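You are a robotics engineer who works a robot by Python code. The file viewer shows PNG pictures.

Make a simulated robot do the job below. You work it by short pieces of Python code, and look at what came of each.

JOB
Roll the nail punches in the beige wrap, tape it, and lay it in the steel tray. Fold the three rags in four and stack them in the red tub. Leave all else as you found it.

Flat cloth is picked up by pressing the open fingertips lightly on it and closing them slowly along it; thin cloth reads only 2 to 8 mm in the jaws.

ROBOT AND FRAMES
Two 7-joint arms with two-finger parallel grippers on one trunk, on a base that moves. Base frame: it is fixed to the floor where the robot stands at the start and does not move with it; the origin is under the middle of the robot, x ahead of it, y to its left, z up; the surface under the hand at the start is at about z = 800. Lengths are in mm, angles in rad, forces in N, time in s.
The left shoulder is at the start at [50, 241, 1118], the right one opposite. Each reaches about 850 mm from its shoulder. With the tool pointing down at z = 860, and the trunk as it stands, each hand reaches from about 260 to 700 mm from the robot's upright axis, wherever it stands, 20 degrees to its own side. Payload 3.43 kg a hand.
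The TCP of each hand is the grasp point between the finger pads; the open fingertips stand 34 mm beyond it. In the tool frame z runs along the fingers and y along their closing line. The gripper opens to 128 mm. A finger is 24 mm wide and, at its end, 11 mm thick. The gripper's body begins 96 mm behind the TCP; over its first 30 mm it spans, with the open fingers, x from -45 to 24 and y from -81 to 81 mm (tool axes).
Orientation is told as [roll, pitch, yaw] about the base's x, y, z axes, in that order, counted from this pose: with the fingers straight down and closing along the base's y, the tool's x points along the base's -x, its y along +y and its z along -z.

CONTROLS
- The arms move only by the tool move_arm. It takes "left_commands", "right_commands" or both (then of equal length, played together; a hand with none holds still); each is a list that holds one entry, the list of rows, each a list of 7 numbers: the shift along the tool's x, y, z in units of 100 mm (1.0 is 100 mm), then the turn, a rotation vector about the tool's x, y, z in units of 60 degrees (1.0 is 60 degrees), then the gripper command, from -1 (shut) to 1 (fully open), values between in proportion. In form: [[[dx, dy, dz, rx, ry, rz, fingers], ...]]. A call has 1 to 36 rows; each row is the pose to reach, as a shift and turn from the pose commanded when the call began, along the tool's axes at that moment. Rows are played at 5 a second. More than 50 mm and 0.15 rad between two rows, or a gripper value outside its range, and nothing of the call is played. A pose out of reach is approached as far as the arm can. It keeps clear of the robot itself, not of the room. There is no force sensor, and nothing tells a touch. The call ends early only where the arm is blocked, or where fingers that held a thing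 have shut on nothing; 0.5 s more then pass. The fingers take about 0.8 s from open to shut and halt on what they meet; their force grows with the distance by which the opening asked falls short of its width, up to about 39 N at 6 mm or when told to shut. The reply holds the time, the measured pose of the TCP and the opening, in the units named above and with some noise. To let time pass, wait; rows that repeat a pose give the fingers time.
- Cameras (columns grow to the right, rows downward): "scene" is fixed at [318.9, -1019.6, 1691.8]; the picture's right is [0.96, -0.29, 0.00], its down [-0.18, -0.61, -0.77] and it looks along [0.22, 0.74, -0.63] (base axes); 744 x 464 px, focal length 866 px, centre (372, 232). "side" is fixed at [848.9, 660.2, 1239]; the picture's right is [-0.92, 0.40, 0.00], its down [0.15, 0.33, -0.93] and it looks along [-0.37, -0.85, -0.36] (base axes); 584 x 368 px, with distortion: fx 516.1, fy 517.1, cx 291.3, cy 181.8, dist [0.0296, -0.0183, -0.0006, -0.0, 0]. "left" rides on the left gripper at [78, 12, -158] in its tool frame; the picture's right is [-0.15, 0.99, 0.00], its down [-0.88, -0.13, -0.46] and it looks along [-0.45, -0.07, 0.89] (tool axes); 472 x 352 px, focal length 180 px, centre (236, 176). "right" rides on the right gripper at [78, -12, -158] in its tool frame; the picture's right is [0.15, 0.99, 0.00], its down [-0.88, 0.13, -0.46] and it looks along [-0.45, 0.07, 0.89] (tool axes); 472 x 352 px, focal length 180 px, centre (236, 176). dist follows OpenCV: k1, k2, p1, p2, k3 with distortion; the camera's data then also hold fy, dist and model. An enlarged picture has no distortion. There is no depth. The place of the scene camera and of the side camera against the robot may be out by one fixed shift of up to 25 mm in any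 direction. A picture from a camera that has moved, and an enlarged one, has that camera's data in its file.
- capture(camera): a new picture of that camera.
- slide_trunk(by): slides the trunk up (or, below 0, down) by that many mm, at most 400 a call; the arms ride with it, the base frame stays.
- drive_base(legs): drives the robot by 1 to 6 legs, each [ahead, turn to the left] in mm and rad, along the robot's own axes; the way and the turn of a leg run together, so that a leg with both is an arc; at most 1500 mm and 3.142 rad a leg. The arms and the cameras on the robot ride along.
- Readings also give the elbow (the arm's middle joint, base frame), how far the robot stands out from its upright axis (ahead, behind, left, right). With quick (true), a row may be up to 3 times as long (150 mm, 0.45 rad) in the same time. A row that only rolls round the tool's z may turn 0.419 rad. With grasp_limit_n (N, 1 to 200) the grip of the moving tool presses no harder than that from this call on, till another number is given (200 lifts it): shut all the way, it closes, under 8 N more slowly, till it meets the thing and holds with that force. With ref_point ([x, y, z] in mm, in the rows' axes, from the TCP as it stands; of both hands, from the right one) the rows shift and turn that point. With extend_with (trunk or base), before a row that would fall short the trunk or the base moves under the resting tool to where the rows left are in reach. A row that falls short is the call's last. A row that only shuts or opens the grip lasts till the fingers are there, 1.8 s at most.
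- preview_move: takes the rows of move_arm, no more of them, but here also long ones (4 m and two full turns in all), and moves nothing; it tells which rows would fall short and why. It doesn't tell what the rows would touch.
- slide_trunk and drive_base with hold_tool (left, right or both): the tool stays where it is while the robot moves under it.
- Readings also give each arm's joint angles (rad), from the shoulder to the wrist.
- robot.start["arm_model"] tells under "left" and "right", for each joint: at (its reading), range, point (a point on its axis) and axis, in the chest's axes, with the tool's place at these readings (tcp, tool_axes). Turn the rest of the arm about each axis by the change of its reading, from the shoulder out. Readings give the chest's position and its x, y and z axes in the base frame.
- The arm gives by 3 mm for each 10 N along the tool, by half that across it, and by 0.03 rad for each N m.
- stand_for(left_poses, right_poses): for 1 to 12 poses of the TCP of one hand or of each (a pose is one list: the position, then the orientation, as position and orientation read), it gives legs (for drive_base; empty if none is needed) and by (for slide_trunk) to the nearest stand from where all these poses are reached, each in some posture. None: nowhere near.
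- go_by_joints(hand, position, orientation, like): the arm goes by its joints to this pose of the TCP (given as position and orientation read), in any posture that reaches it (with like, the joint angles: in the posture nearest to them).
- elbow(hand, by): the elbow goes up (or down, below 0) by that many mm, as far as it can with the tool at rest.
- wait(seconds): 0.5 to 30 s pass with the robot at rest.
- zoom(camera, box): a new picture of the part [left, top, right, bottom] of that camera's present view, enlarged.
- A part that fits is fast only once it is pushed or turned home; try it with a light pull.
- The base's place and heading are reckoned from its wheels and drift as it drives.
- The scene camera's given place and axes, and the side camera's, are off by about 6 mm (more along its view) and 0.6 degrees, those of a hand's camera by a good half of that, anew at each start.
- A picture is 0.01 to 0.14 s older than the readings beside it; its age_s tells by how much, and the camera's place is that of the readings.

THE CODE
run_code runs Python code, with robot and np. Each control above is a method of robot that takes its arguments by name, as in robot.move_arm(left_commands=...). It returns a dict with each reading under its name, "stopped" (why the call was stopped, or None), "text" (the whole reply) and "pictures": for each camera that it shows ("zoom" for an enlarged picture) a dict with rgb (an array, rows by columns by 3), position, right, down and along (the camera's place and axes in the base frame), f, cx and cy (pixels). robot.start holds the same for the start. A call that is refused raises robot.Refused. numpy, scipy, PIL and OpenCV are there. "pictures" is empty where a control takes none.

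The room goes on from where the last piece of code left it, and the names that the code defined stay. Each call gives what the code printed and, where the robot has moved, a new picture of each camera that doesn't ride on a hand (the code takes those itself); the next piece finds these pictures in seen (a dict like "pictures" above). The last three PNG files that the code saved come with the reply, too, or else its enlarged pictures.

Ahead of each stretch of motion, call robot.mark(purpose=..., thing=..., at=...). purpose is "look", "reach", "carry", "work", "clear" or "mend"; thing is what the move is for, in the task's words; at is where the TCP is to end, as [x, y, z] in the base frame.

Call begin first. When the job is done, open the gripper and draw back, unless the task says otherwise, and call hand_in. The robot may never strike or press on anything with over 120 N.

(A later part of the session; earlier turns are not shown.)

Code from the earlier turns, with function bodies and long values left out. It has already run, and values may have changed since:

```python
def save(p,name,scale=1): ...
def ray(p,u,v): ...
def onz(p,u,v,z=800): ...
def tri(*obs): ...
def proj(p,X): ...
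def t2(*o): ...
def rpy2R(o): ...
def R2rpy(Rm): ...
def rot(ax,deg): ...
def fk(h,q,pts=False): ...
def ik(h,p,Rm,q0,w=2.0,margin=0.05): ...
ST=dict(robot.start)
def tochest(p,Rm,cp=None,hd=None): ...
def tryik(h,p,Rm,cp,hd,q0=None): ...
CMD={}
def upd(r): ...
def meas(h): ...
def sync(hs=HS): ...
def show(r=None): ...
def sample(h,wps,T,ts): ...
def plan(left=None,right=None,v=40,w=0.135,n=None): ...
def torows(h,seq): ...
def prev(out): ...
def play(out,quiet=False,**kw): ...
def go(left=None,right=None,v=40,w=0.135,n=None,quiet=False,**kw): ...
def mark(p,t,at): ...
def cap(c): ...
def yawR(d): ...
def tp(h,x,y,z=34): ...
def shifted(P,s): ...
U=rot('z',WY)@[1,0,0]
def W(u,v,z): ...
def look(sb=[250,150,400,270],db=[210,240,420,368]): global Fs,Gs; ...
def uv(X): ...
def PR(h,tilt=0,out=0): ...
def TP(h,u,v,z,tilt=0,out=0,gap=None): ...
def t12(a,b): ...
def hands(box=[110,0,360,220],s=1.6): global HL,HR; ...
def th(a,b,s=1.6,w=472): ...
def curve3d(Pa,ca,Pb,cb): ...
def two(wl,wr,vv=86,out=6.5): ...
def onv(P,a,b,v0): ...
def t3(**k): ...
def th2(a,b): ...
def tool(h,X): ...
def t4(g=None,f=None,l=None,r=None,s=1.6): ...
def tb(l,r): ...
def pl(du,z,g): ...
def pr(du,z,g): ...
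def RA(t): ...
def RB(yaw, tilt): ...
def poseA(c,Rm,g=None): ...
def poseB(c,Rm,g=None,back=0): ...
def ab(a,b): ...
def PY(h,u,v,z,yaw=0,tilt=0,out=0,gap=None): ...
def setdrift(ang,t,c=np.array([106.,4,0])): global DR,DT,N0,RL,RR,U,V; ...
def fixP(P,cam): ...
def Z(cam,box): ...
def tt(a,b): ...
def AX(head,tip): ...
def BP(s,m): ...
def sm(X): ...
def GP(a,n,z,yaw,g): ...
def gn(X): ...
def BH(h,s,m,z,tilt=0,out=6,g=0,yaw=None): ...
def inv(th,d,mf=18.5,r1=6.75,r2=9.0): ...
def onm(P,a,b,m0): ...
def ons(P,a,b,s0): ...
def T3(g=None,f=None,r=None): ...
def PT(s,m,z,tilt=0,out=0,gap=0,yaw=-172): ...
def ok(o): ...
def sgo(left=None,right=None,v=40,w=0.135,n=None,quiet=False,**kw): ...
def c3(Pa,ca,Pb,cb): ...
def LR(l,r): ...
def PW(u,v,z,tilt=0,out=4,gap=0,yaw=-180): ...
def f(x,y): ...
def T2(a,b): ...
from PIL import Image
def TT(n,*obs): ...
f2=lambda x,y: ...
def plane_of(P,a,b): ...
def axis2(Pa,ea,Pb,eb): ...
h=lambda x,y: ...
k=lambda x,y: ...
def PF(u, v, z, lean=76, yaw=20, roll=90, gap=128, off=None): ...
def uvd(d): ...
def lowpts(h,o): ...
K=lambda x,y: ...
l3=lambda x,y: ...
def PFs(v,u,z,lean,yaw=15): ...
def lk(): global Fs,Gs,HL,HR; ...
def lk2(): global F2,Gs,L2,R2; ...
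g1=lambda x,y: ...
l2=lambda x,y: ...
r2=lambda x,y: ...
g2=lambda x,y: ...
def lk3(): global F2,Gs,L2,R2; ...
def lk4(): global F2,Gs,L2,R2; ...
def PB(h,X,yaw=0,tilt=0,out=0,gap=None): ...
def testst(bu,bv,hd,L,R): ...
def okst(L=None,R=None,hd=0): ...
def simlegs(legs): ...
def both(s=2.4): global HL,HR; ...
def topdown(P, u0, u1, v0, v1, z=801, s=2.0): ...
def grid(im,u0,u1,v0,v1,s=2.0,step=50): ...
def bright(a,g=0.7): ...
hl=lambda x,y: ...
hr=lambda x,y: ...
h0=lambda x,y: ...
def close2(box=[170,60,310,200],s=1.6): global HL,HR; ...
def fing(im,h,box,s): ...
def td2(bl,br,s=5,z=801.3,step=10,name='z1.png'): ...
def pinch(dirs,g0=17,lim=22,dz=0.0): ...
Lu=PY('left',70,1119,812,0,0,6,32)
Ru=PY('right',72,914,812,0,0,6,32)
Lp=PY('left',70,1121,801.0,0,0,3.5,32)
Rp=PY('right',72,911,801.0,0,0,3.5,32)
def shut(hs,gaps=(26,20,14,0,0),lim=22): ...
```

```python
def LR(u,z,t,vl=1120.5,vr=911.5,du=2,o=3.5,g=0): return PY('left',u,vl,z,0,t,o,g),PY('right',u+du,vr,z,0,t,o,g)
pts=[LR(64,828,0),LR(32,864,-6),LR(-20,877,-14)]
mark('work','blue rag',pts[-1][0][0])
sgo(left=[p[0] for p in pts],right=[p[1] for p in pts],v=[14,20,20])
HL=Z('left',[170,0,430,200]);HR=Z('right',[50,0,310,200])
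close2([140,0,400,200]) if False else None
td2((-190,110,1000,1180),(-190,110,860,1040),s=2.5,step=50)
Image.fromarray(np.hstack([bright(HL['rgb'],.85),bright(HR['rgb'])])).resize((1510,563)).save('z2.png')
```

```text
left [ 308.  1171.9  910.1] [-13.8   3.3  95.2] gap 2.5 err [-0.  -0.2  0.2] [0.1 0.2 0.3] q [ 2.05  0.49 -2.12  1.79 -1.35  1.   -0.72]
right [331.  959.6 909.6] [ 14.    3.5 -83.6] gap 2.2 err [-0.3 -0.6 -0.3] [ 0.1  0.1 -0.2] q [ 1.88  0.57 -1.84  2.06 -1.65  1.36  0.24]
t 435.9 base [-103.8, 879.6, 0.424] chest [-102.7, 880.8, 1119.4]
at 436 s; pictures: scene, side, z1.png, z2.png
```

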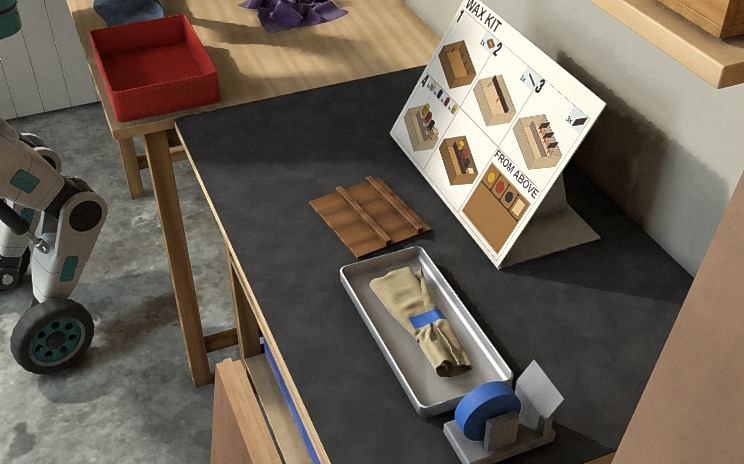

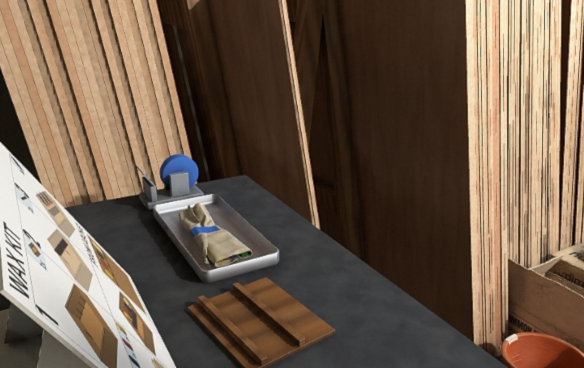

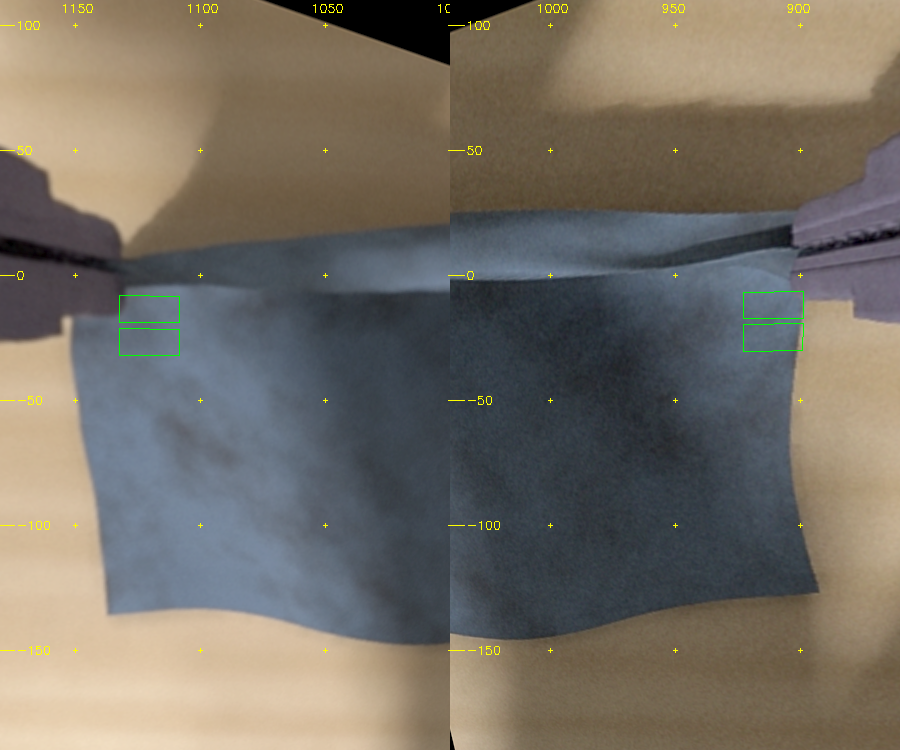

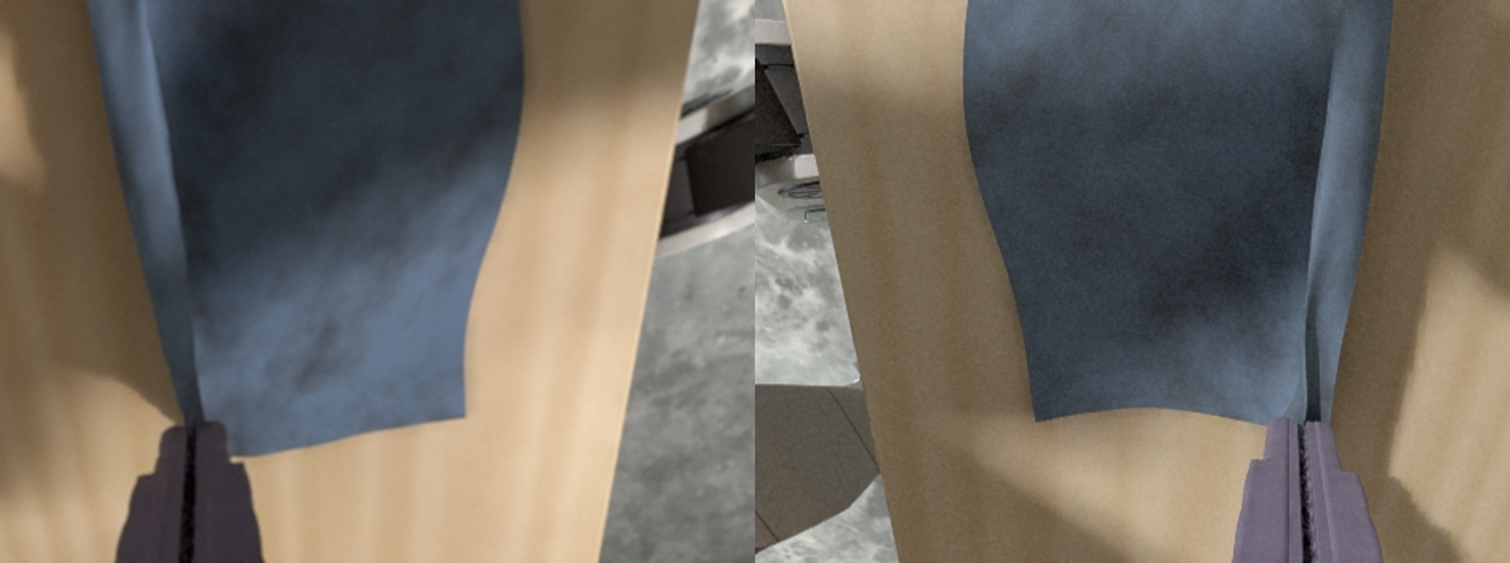

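```python
pts=[LR(-64,857,-19,du=3,vr=910.5),LR(-91,827,-23,du=4,vr=910),LR(-100,812,-25,du=4,vr=910)]
mark('work','blue rag',pts[-1][0][0])
sgo(left=[p[0] for p in pts],right=[p[1] for p in pts],v=[18,16,9],quiet=True)
pts=[LR(-101,813.5,-25,du=4,vr=910,g=14),LR(-106,817,-25,du=4,vr=910,g=24),LR(-116,850,-18,du=4,vr=910,g=26)]
mark('clear','blue rag',pts[-1][0][0])
sgo(left=[p[0] for p in pts],right=[p[1] for p in pts],v=14,n=[2,2,2],grasp_limit_n=200)
def lkb(bl=(-190,60,1000,1180),br=(-190,60,860,1040),s=3,z=803,box=[100,0,380,210]):
    global HL,HR
    HL=Z('left',box);HR=Z('right',box)
    td2(bl,br,s=s,step=50,z=z)
    Image.fromarray(np.hstack([bright(HL['rgb'],.8),bright(HR['rgb'],.65)])).resize((1510,563),Image.LANCZOS).save('z2.png')
lkb()
```

```text
left [ 210.4 1161.9  882.8] [-18.1   3.5  94.6] gap 26.6 err [ 0.2 -0.4  0.5] [-0.2 -0.1 -0.1] q [ 2.05  0.72 -2.14  2.26 -1.73  0.98 -0.36]
right [235.2 949.1 882.6] [ 17.9   3.2 -83.2] gap 26.6 err [-0.4 -0.   0.3] [-0.1  0.1 -0. ] q [ 1.85  0.41 -1.85  2.34 -1.79  1.42  0.7 ]
t 440.6 base [-103.8, 879.6, 0.424] chest [-102.9, 880.8, 1118.5]
at 441 s; pictures: scene, side, z1.png, z2.png
```

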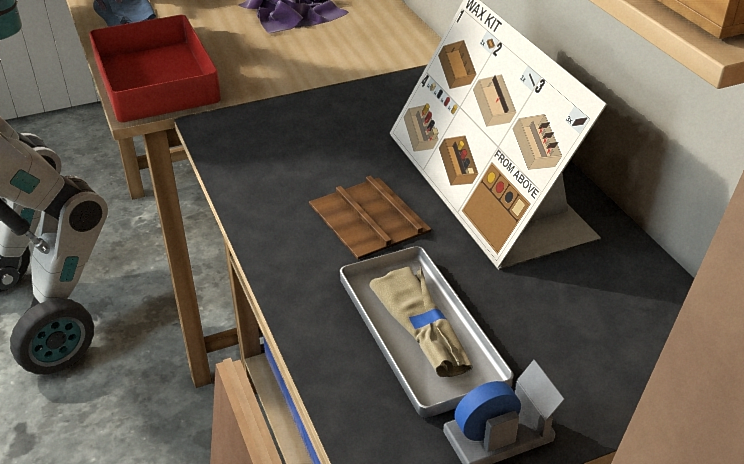

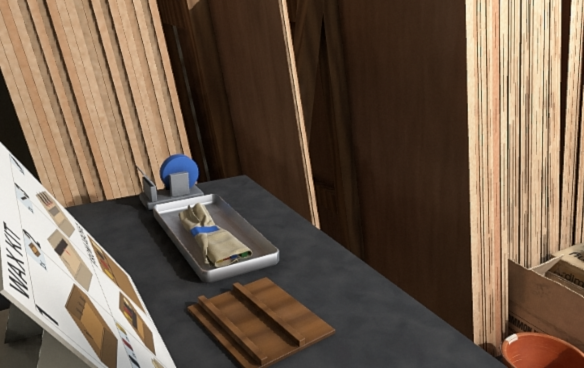

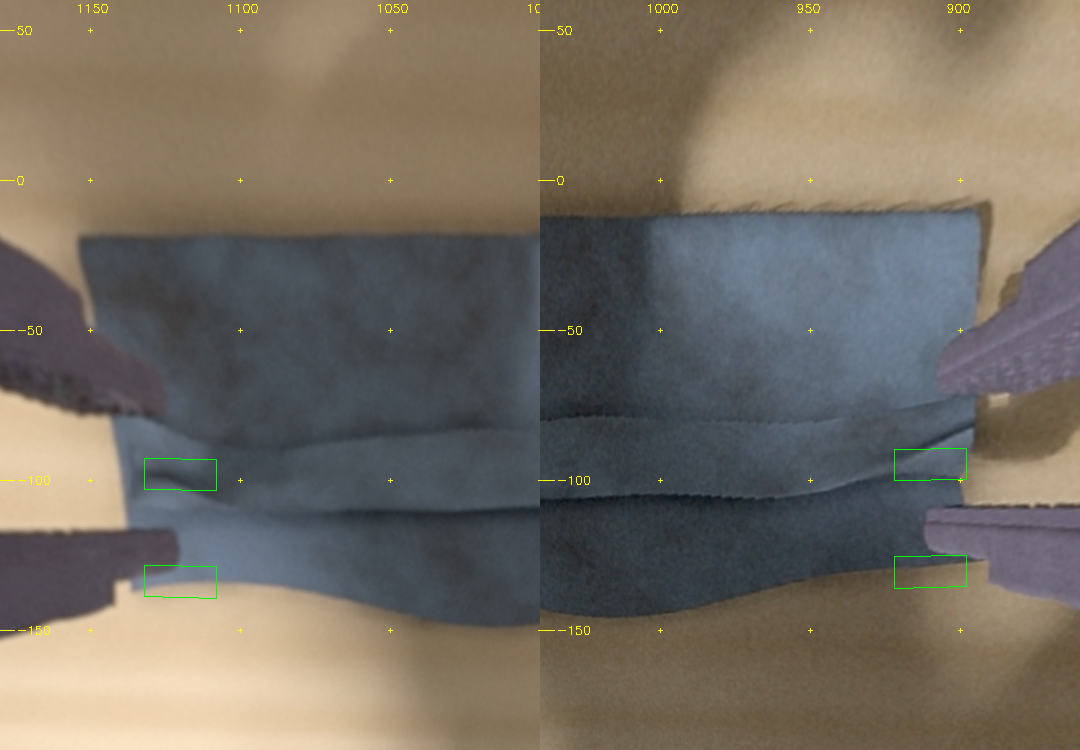

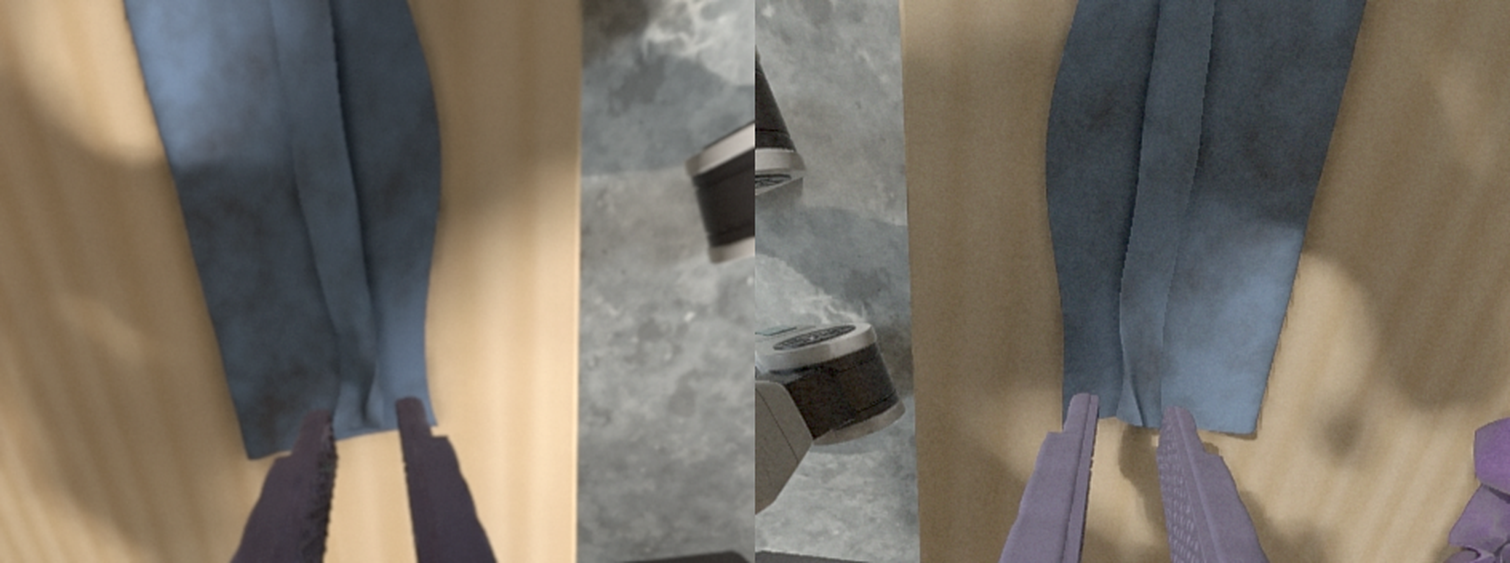

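```python
G2=Z('scene',[92,0,162,36]);save(G2,'z1.png',1.6)
R2=Z('right',[205,110,285,180]);L2=Z('left',[190,110,270,180])
Image.fromarray(np.hstack([bright(L2['rgb'],.8),bright(R2['rgb'],.65)])).resize((1510,563),Image.LANCZOS).save('z2.png')
print(G2['position'],G2['f'])
```

```text
[  328.63378003 -1025.26625605  1707.17324162] 9202.6
at 441 s; pictures: z1.png, z2.png
```

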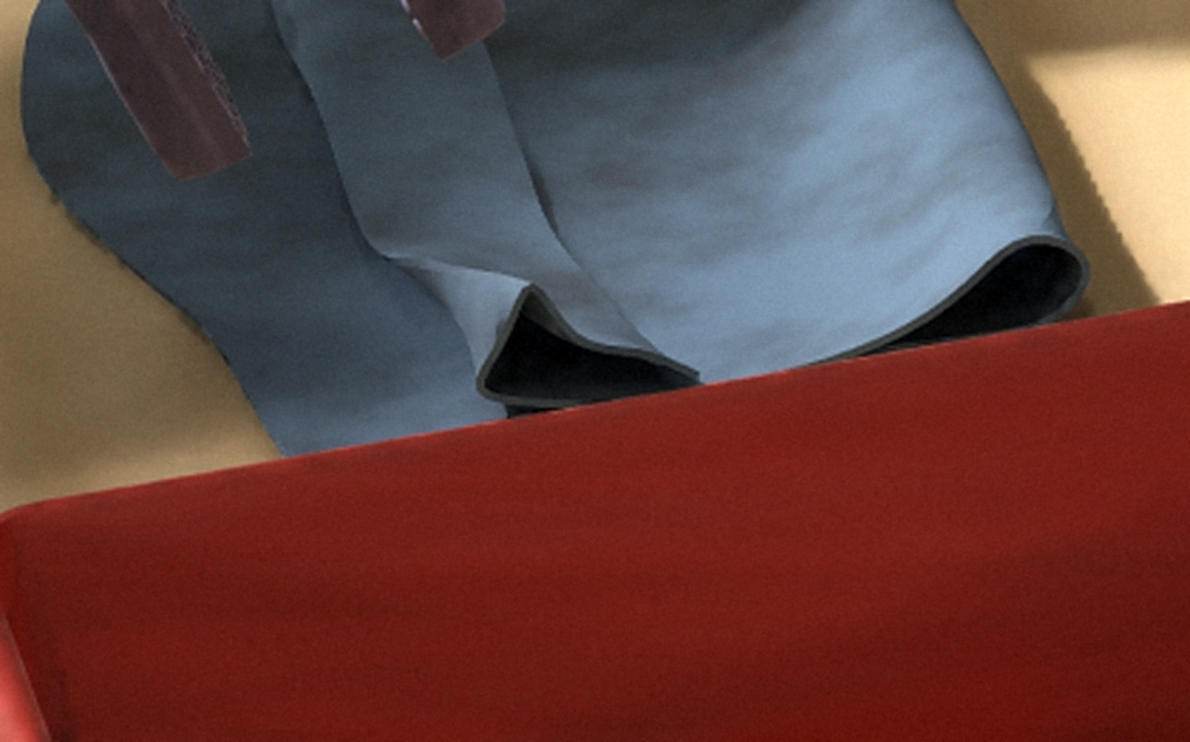

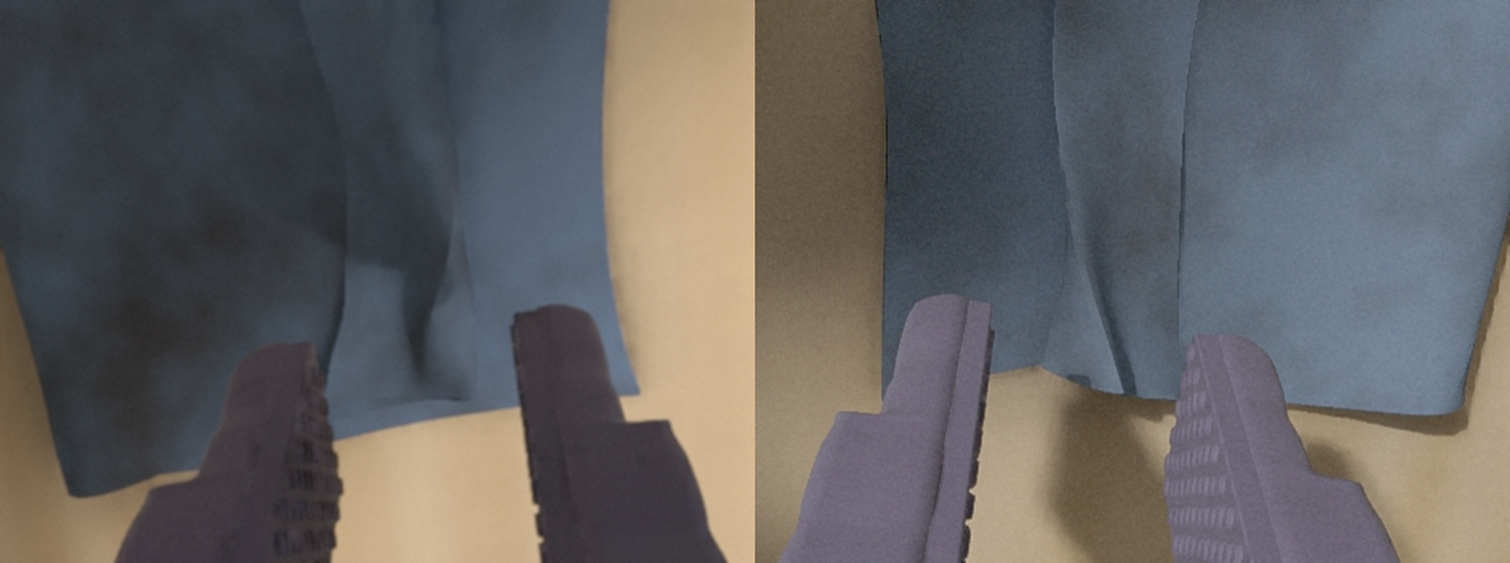

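```python
def S2(u,z,t=2,g=50,vl=1108,vr=922,o=6.5,du=4): return LR(u,z,t,vl,vr,du,o,g)
pts=[S2(-95,826,-3),S2(-92,808),S2(-98,806.4),S2(-164,806.4),S2(-170,822),S2(-150,860,0,40)]
mark('work','blue rag',pts[3][0][0])
sgo(left=[p[0] for p in pts],right=[p[1] for p in pts],v=[18,12,6,9,12,22])
lkb();G2=Z('scene',[92,0,162,36]);save(G2,'z3.png',1.3)
```

```text
left [ 188.  1149.2  894.3] [ 0.1  6.8 95.7] gap 40.0 err [ 0.1 -0.1  0.5] [-0.3  0.1 -0.1] q [ 2.04  0.65 -2.08  2.06 -1.25  1.13 -0.66]
right [211.2 956.8 893.8] [ -0.2   6.3 -84.3] gap 40.0 err [-0.  -0.2  0. ] [-0.2  0.2  0. ] q [ 1.81  0.54 -1.76  2.24 -1.5   1.29  0.44]
t 444.7 base [-103.8, 879.6, 0.424] chest [-102.9, 881.1, 1117.9]
at 445 s; pictures: scene, side, z1.png, z2.png, z3.png
```

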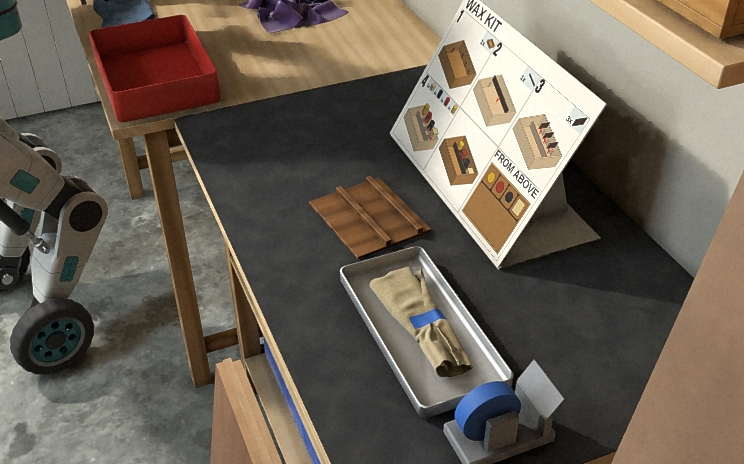

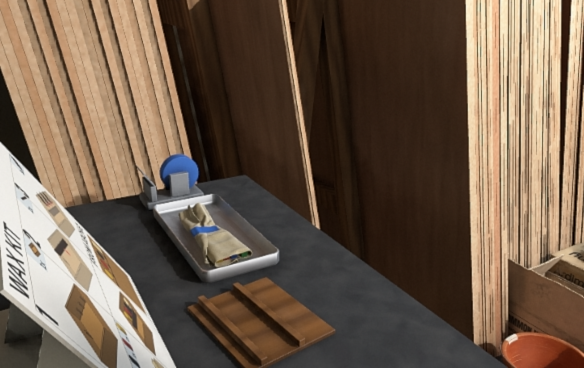

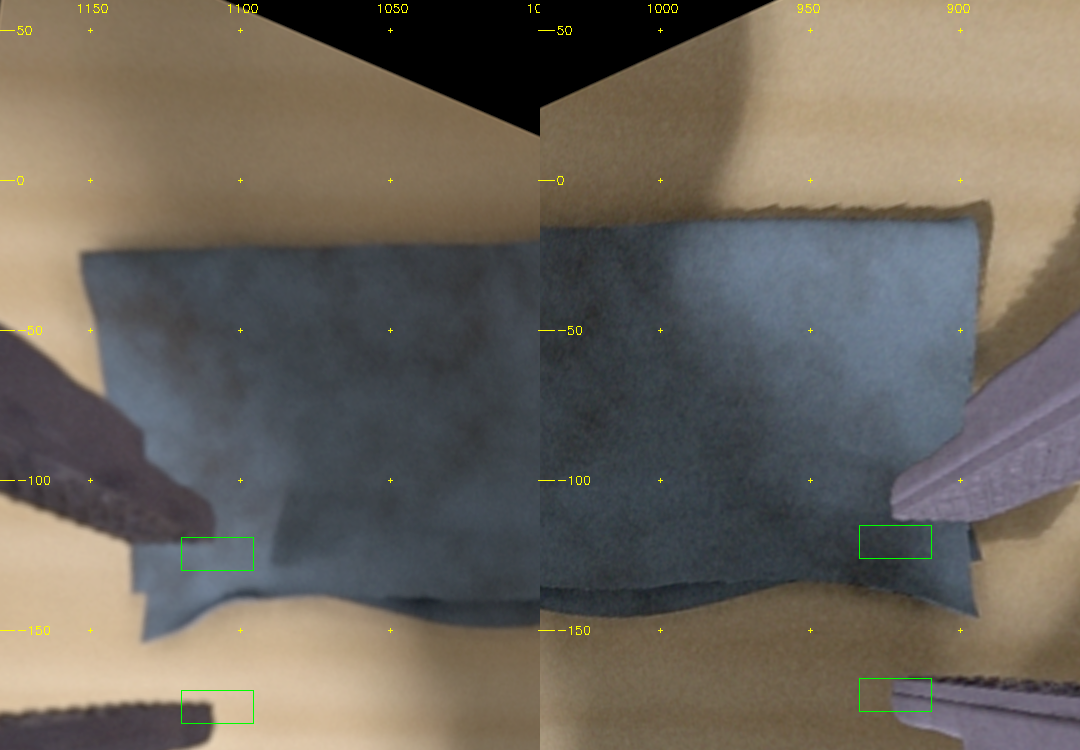

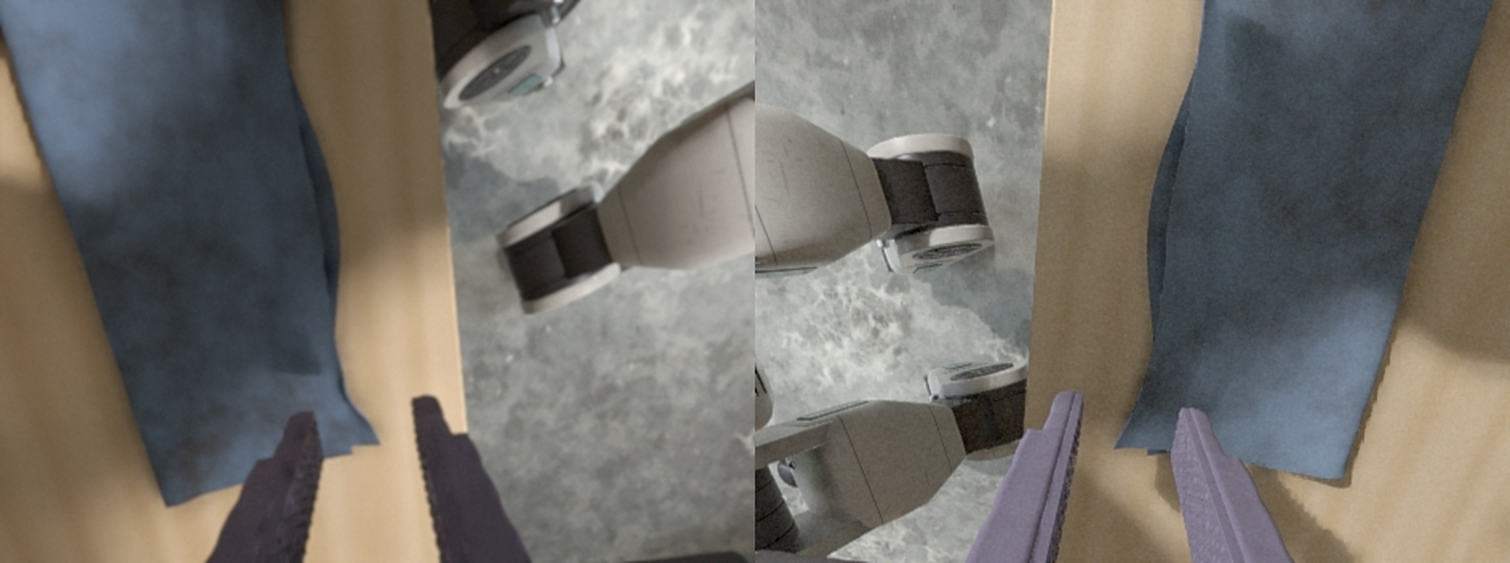

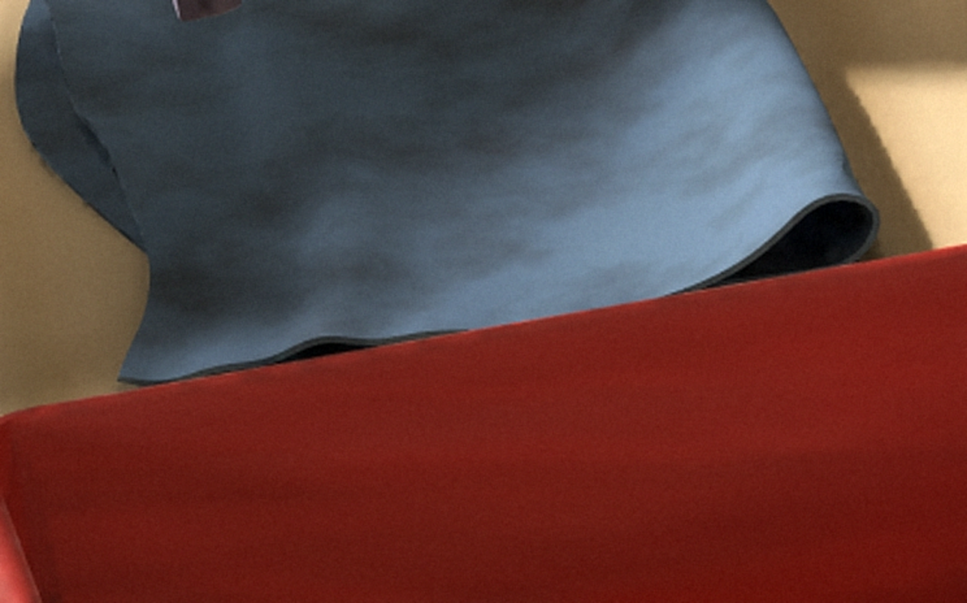

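```python
def NF(uf,un,v,z,t=0,o=5,g=32,yaw=0,c=None,vn=None):
    L=PY('left',uf,v,z,90+yaw,t,-o,g);R=PY('right',un,v if vn is None else vn,z,90+yaw,t,-o,g);return L,R
for o in (3,5,7,9):
    mid=(PY('left',-60,1020,880,48,0,0,32),PY('right',-140,850,875,45,0,-2,32))
    a=NF(-36,-120,920,840,0,o);b=NF(-36,-120,920,803,0,o)
    c=NF(-36,-120,1000,1000,0,o);d=NF(-36,-120,1000,1090,0,o)
    pl=plan(left=[mid[0],a[0],b[0],c[0],d[0]],right=[mid[1],a[1],b[1],c[1],d[1]]);print(o,len(pl['left']),ok(pl))
```

```text
3 23 (True, 'every row is in reach')
5 23 (True, 'every row is in reach')
7 23 (True, 'every row is in reach')
9 23 (True, 'every row is in reach')
at 445 s; pictures: scene, side
```

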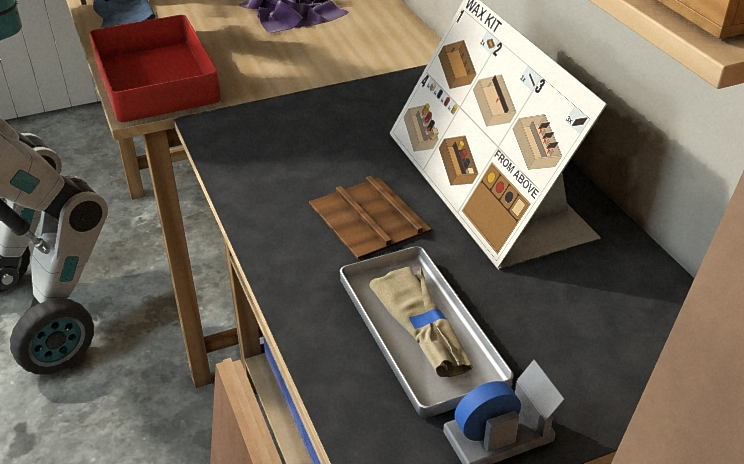

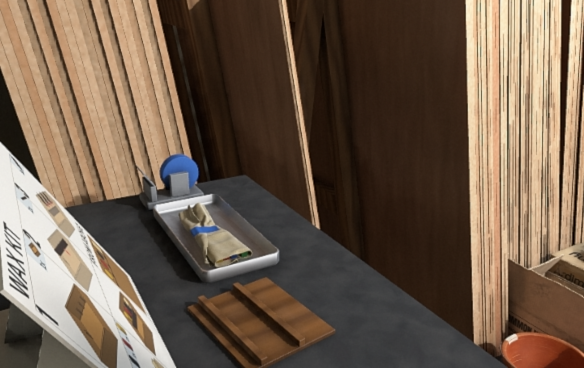

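```python
for sep in (20,50,70):
    a=NF(-78+sep/2,-78-sep/2,920,840,0,0)
    pl=plan(left=[mid[0],a[0]],right=[mid[1],a[1]]);print(sep,ok(pl))
print(ST['left_elbow'],ST['right_elbow'])
```

```text
20 (False, 'left hand would fall short: row 12, 13 (row 12: the arm would meet the other arm; short by 14.0 mm and 0.087 rad; another posture of the arm reaches the last pose; with extend_with the robot looks for a place from which the rows are in reach)\nright hand would ')
50 (False, 'left hand would fall short: row 13 (row 13: the arm would meet the other arm; short by 13.0 mm and 0.07 rad; another posture of the arm reaches the last pose; with extend_with the robot looks for a place from which the rows are in reach)\nright hand would fall ')
70 (True, 'every row is in reach')
[-17.0, 1376.0, 1226.0] [347.0, 666.0, 1179.0]
at 445 s; pictures: scene, side
```

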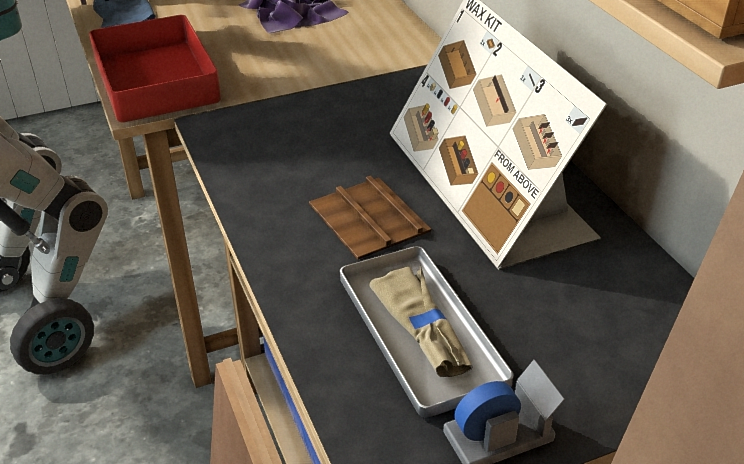

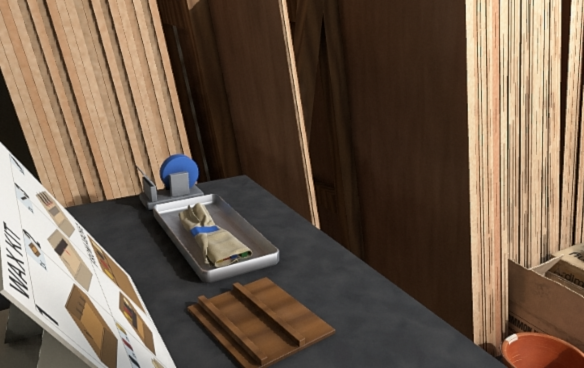

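```python
a=NF(-31,-114,920,826,0,5)
mid=(PY('left',-70,1035,875,48,0,1,32),PY('right',-140,880,868,45,0,0,32))
m2=(PY('left',-28,950,850,80,0,-5,32),PY('right',-122,905,845,82,0,-5,32))
mark('reach','blue rag',a[0][0])
sgo(left=[mid[0],m2[0],a[0]],right=[mid[1],m2[1],a[1]],v=[40,35,22])
def lkn(b=(-170,10,860,1000),s=4,z=803,box=[150,40,330,210]):
    global HL,HR
    HL=Z('left',box);HR=Z('right',box)
    td2(b,b,s=s,step=20,z=z)
    Image.fromarray(np.hstack([bright(HL['rgb'],.8),bright(HR['rgb'],.65)])).resize((1510,563),Image.LANCZOS).save('z2.png')
lkn()
```

```text
left [328.6 970.1 860.6] [-1.000e-01 -5.000e+00 -1.743e+02] gap 31.7 err [ 0.2 -0.5  0.7] [ 0.1 -0.  -0. ] q [ 1.88 -0.23 -2.09  1.18 -0.96  1.24  0.87]
right [239.8 961.3 859.4] [ 0.1 -5.   5.7] gap 32.8 err [-0.1 -0.4 -0.5] [ 0.1  0.  -0.1] q [ 1.72  0.44 -1.8   2.14 -1.62  1.39 -1.12]
t 448.1 base [-103.8, 879.6, 0.424] chest [-103.0, 880.9, 1118.5]
at 448 s; pictures: scene, side, z1.png, z2.png
```

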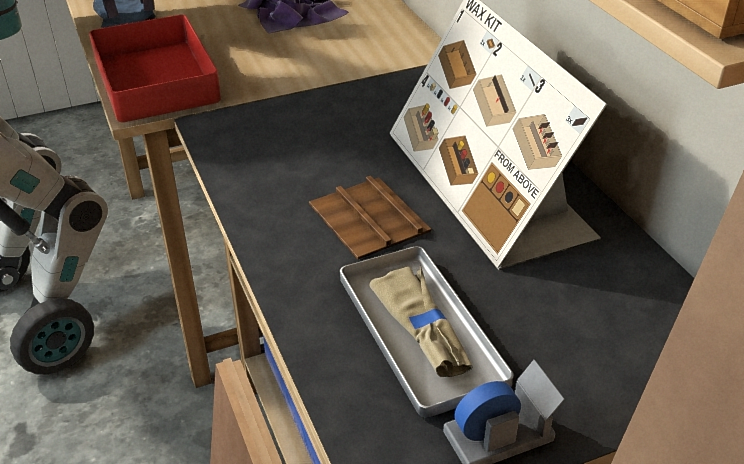

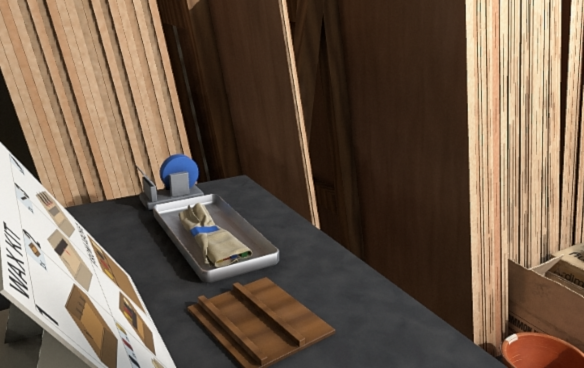

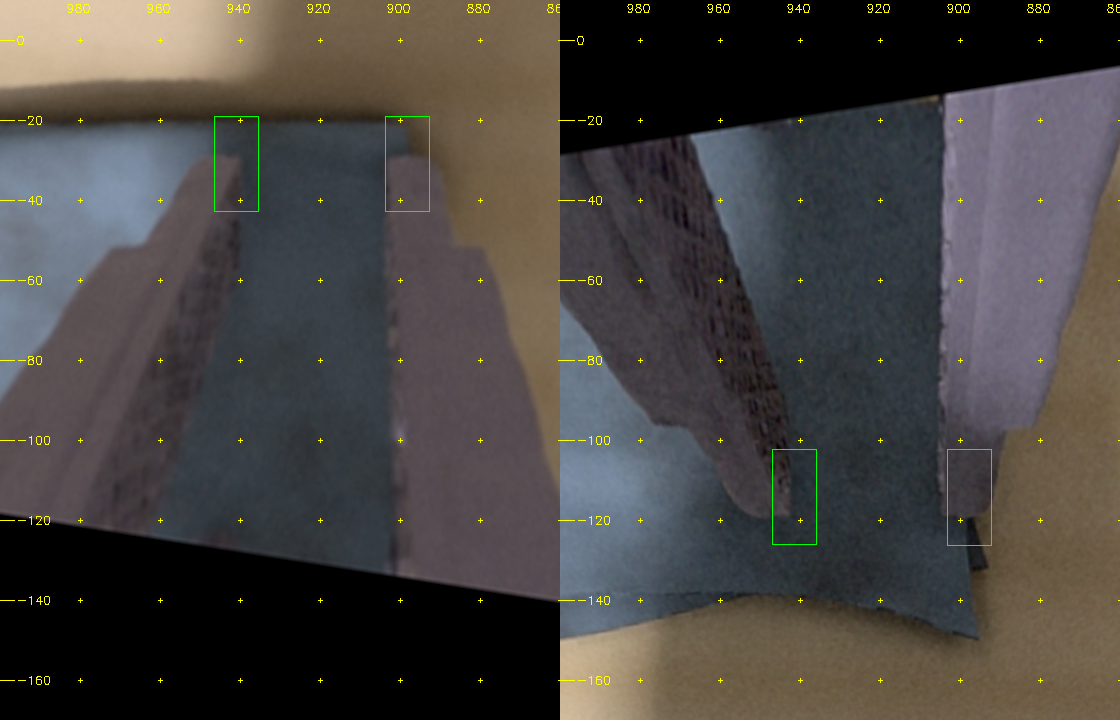

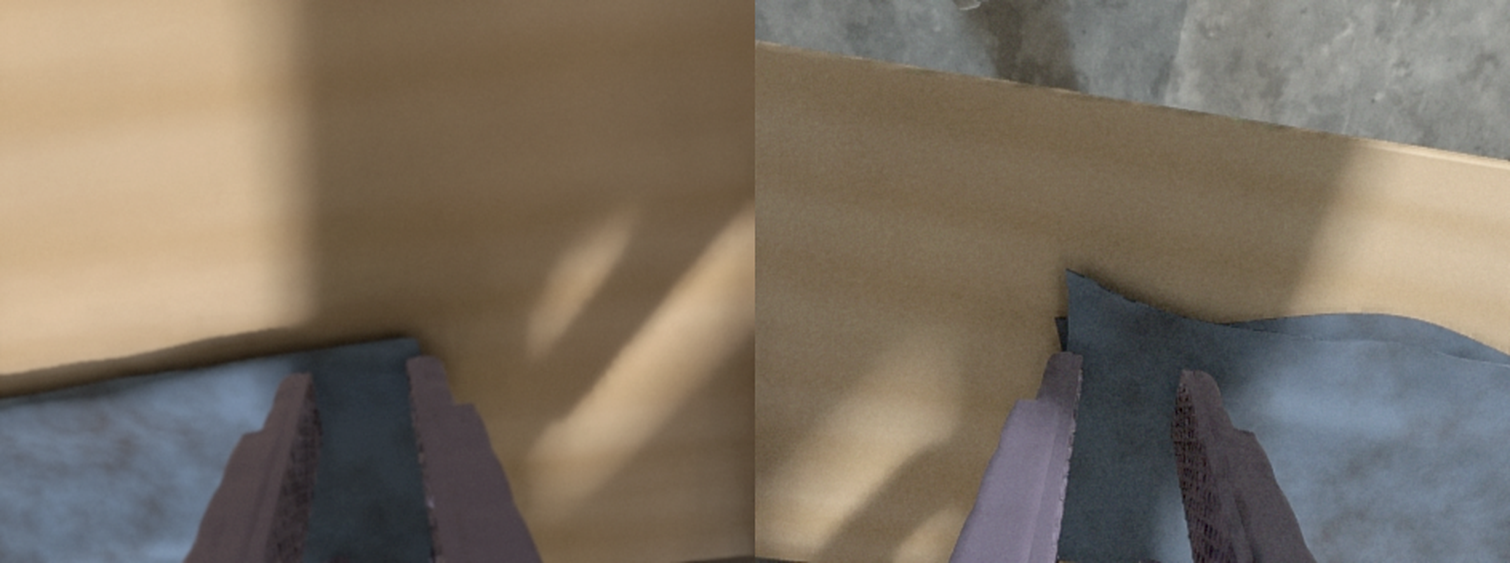

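```python
b=NF(-32,-118,920.5,801.9,0,5)
mark('reach','blue rag',b[0][0])
sgo(left=[NF(-32,-118,920.5,808,0,5)[0],b[0]],right=[NF(-32,-118,920.5,808,0,5)[1],b[1]],v=[12,3.2])
shut(['left','right'],gaps=(26,20,14,0))
lkn();G2=Z('scene',[92,0,162,36]);save(G2,'z3.png',1.3)
```

```text
left [327.1 970.5 837.1] [   0.    -5.  -174.5] gap 31.7 err [-0.3 -0.5  1.3] [ 0.  -0.  -0.3] q [ 1.82 -0.23 -2.09  1.18 -1.02  1.22  0.88]
right [235.2 962.6 837.3] [ 0.3 -5.   5.6] gap 31.7 err [-0.7  0.8  1.5] [ 0.3  0.  -0.1] q [ 1.69  0.42 -1.85  2.13 -1.68  1.35 -1.09]
t 449.4 base [-103.8, 879.6, 0.424] chest [-103.2, 880.8, 1118.3]
left [326.6 970.8 838.3] [   0.2   -5.4 -174.5] gap 2.9 err [-0.8 -0.2  2.5] [-0.2  0.4 -0.2] q [ 1.82 -0.22 -2.09  1.18 -1.01  1.22  0.88]
right [235.9 962.3 837.6] [ 0.2 -5.1  5.8] gap 6.1 err [-0.   0.5  1.8] [ 0.2 -0.1  0.1] q [ 1.69  0.43 -1.85  2.13 -1.68  1.35 -1.1 ]
t 452.7 base [-103.8, 879.6, 0.424] chest [-103.5, 880.8, 1118.3]
at 453 s; pictures: scene, side, z1.png, z2.png, z3.png
```

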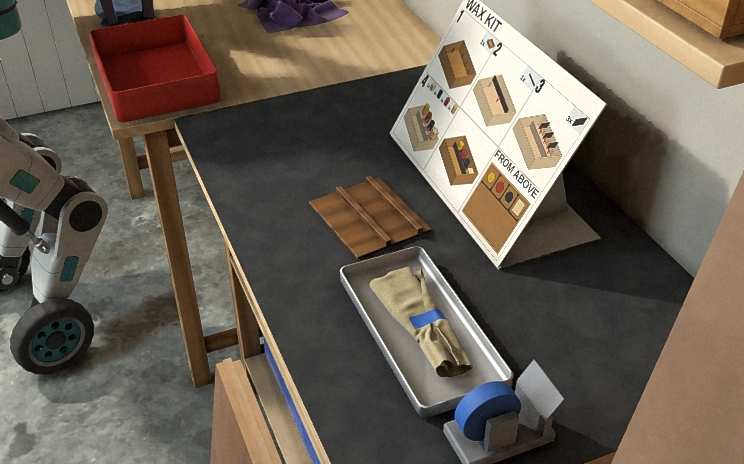

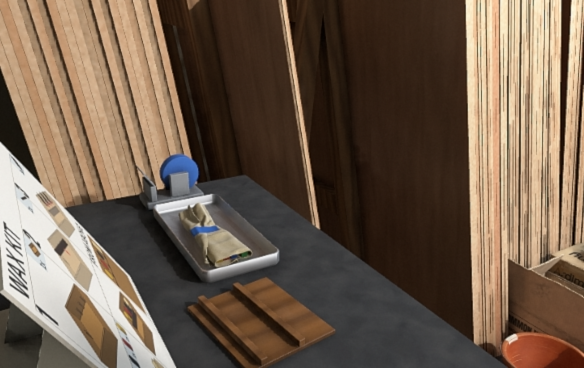

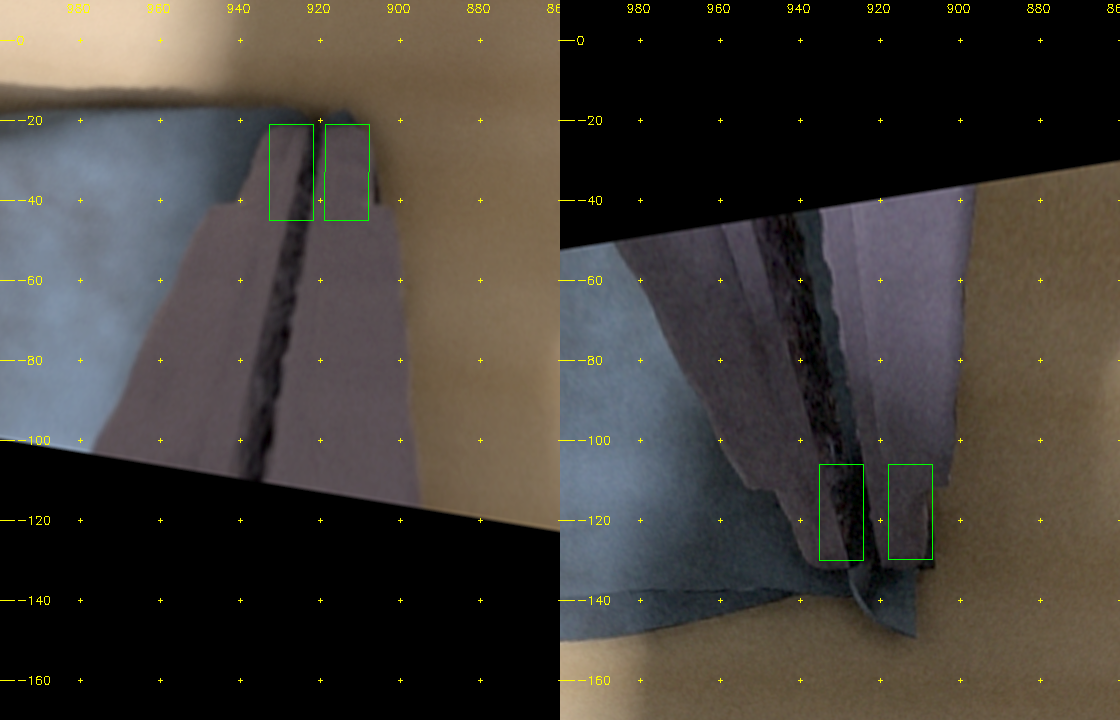

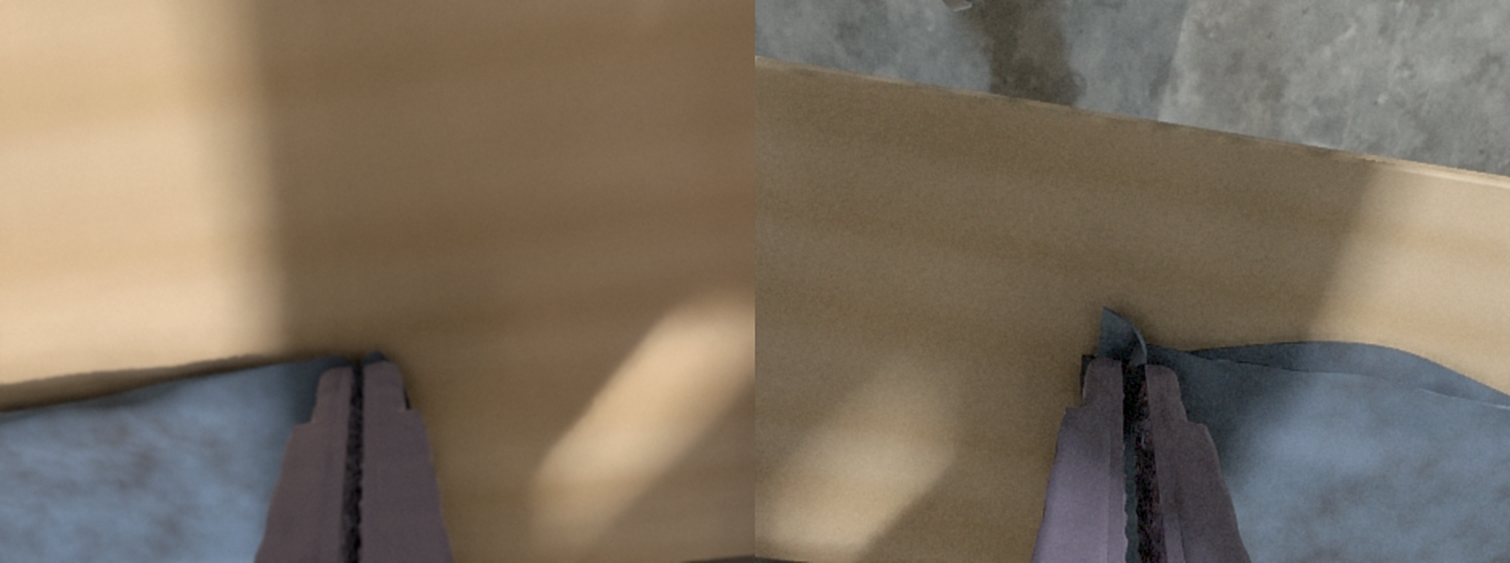

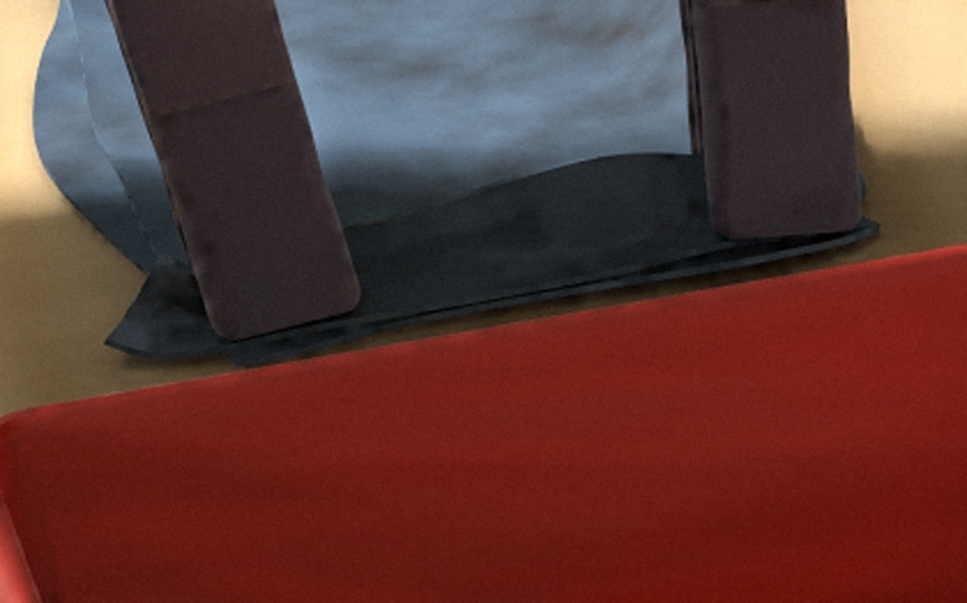

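```python
pts=[NF(-32,-118,926,835,0,5,0),NF(-32,-118,965,950,0,5,0),NF(-36,-122,975,1095,0,5,0)]
pl=plan(left=[p[0] for p in pts],right=[p[1] for p in pts],v=[16,26,28]);print(ok(pl))
mark('carry','blue rag',pts[-1][0][0])
sgo(left=[p[0] for p in pts],right=[p[1] for p in pts],v=[16,26,28])
HL=cap('left');HR=cap('right')
Image.fromarray(np.hstack([bright(HL['rgb'],.8),bright(HR['rgb'],.65)])).resize((1510,563),Image.LANCZOS).save('z2.png')
```

```text
(True, 'every row is in reach')
left [ 317.7 1024.6 1129.6] [   0.3   -5.2 -174.5] gap 2.9 err [-0.2 -0.2  0.7] [-0.3  0.2 -0.2] q [ 2.24 -0.1  -1.84  0.94 -0.78  1.79  0.69]
right [ 226.  1014.9 1129.2] [ 0.1 -4.9  5.9] gap 5.8 err [-0.5 -0.7  0.3] [0.1 0.1 0.2] q [ 2.19  0.25 -1.47  1.65 -1.02  1.77 -1.34]
t 456.0 base [-103.8, 879.6, 0.424] chest [-102.8, 880.8, 1118.8]
at 456 s; pictures: scene, side, z2.png
```

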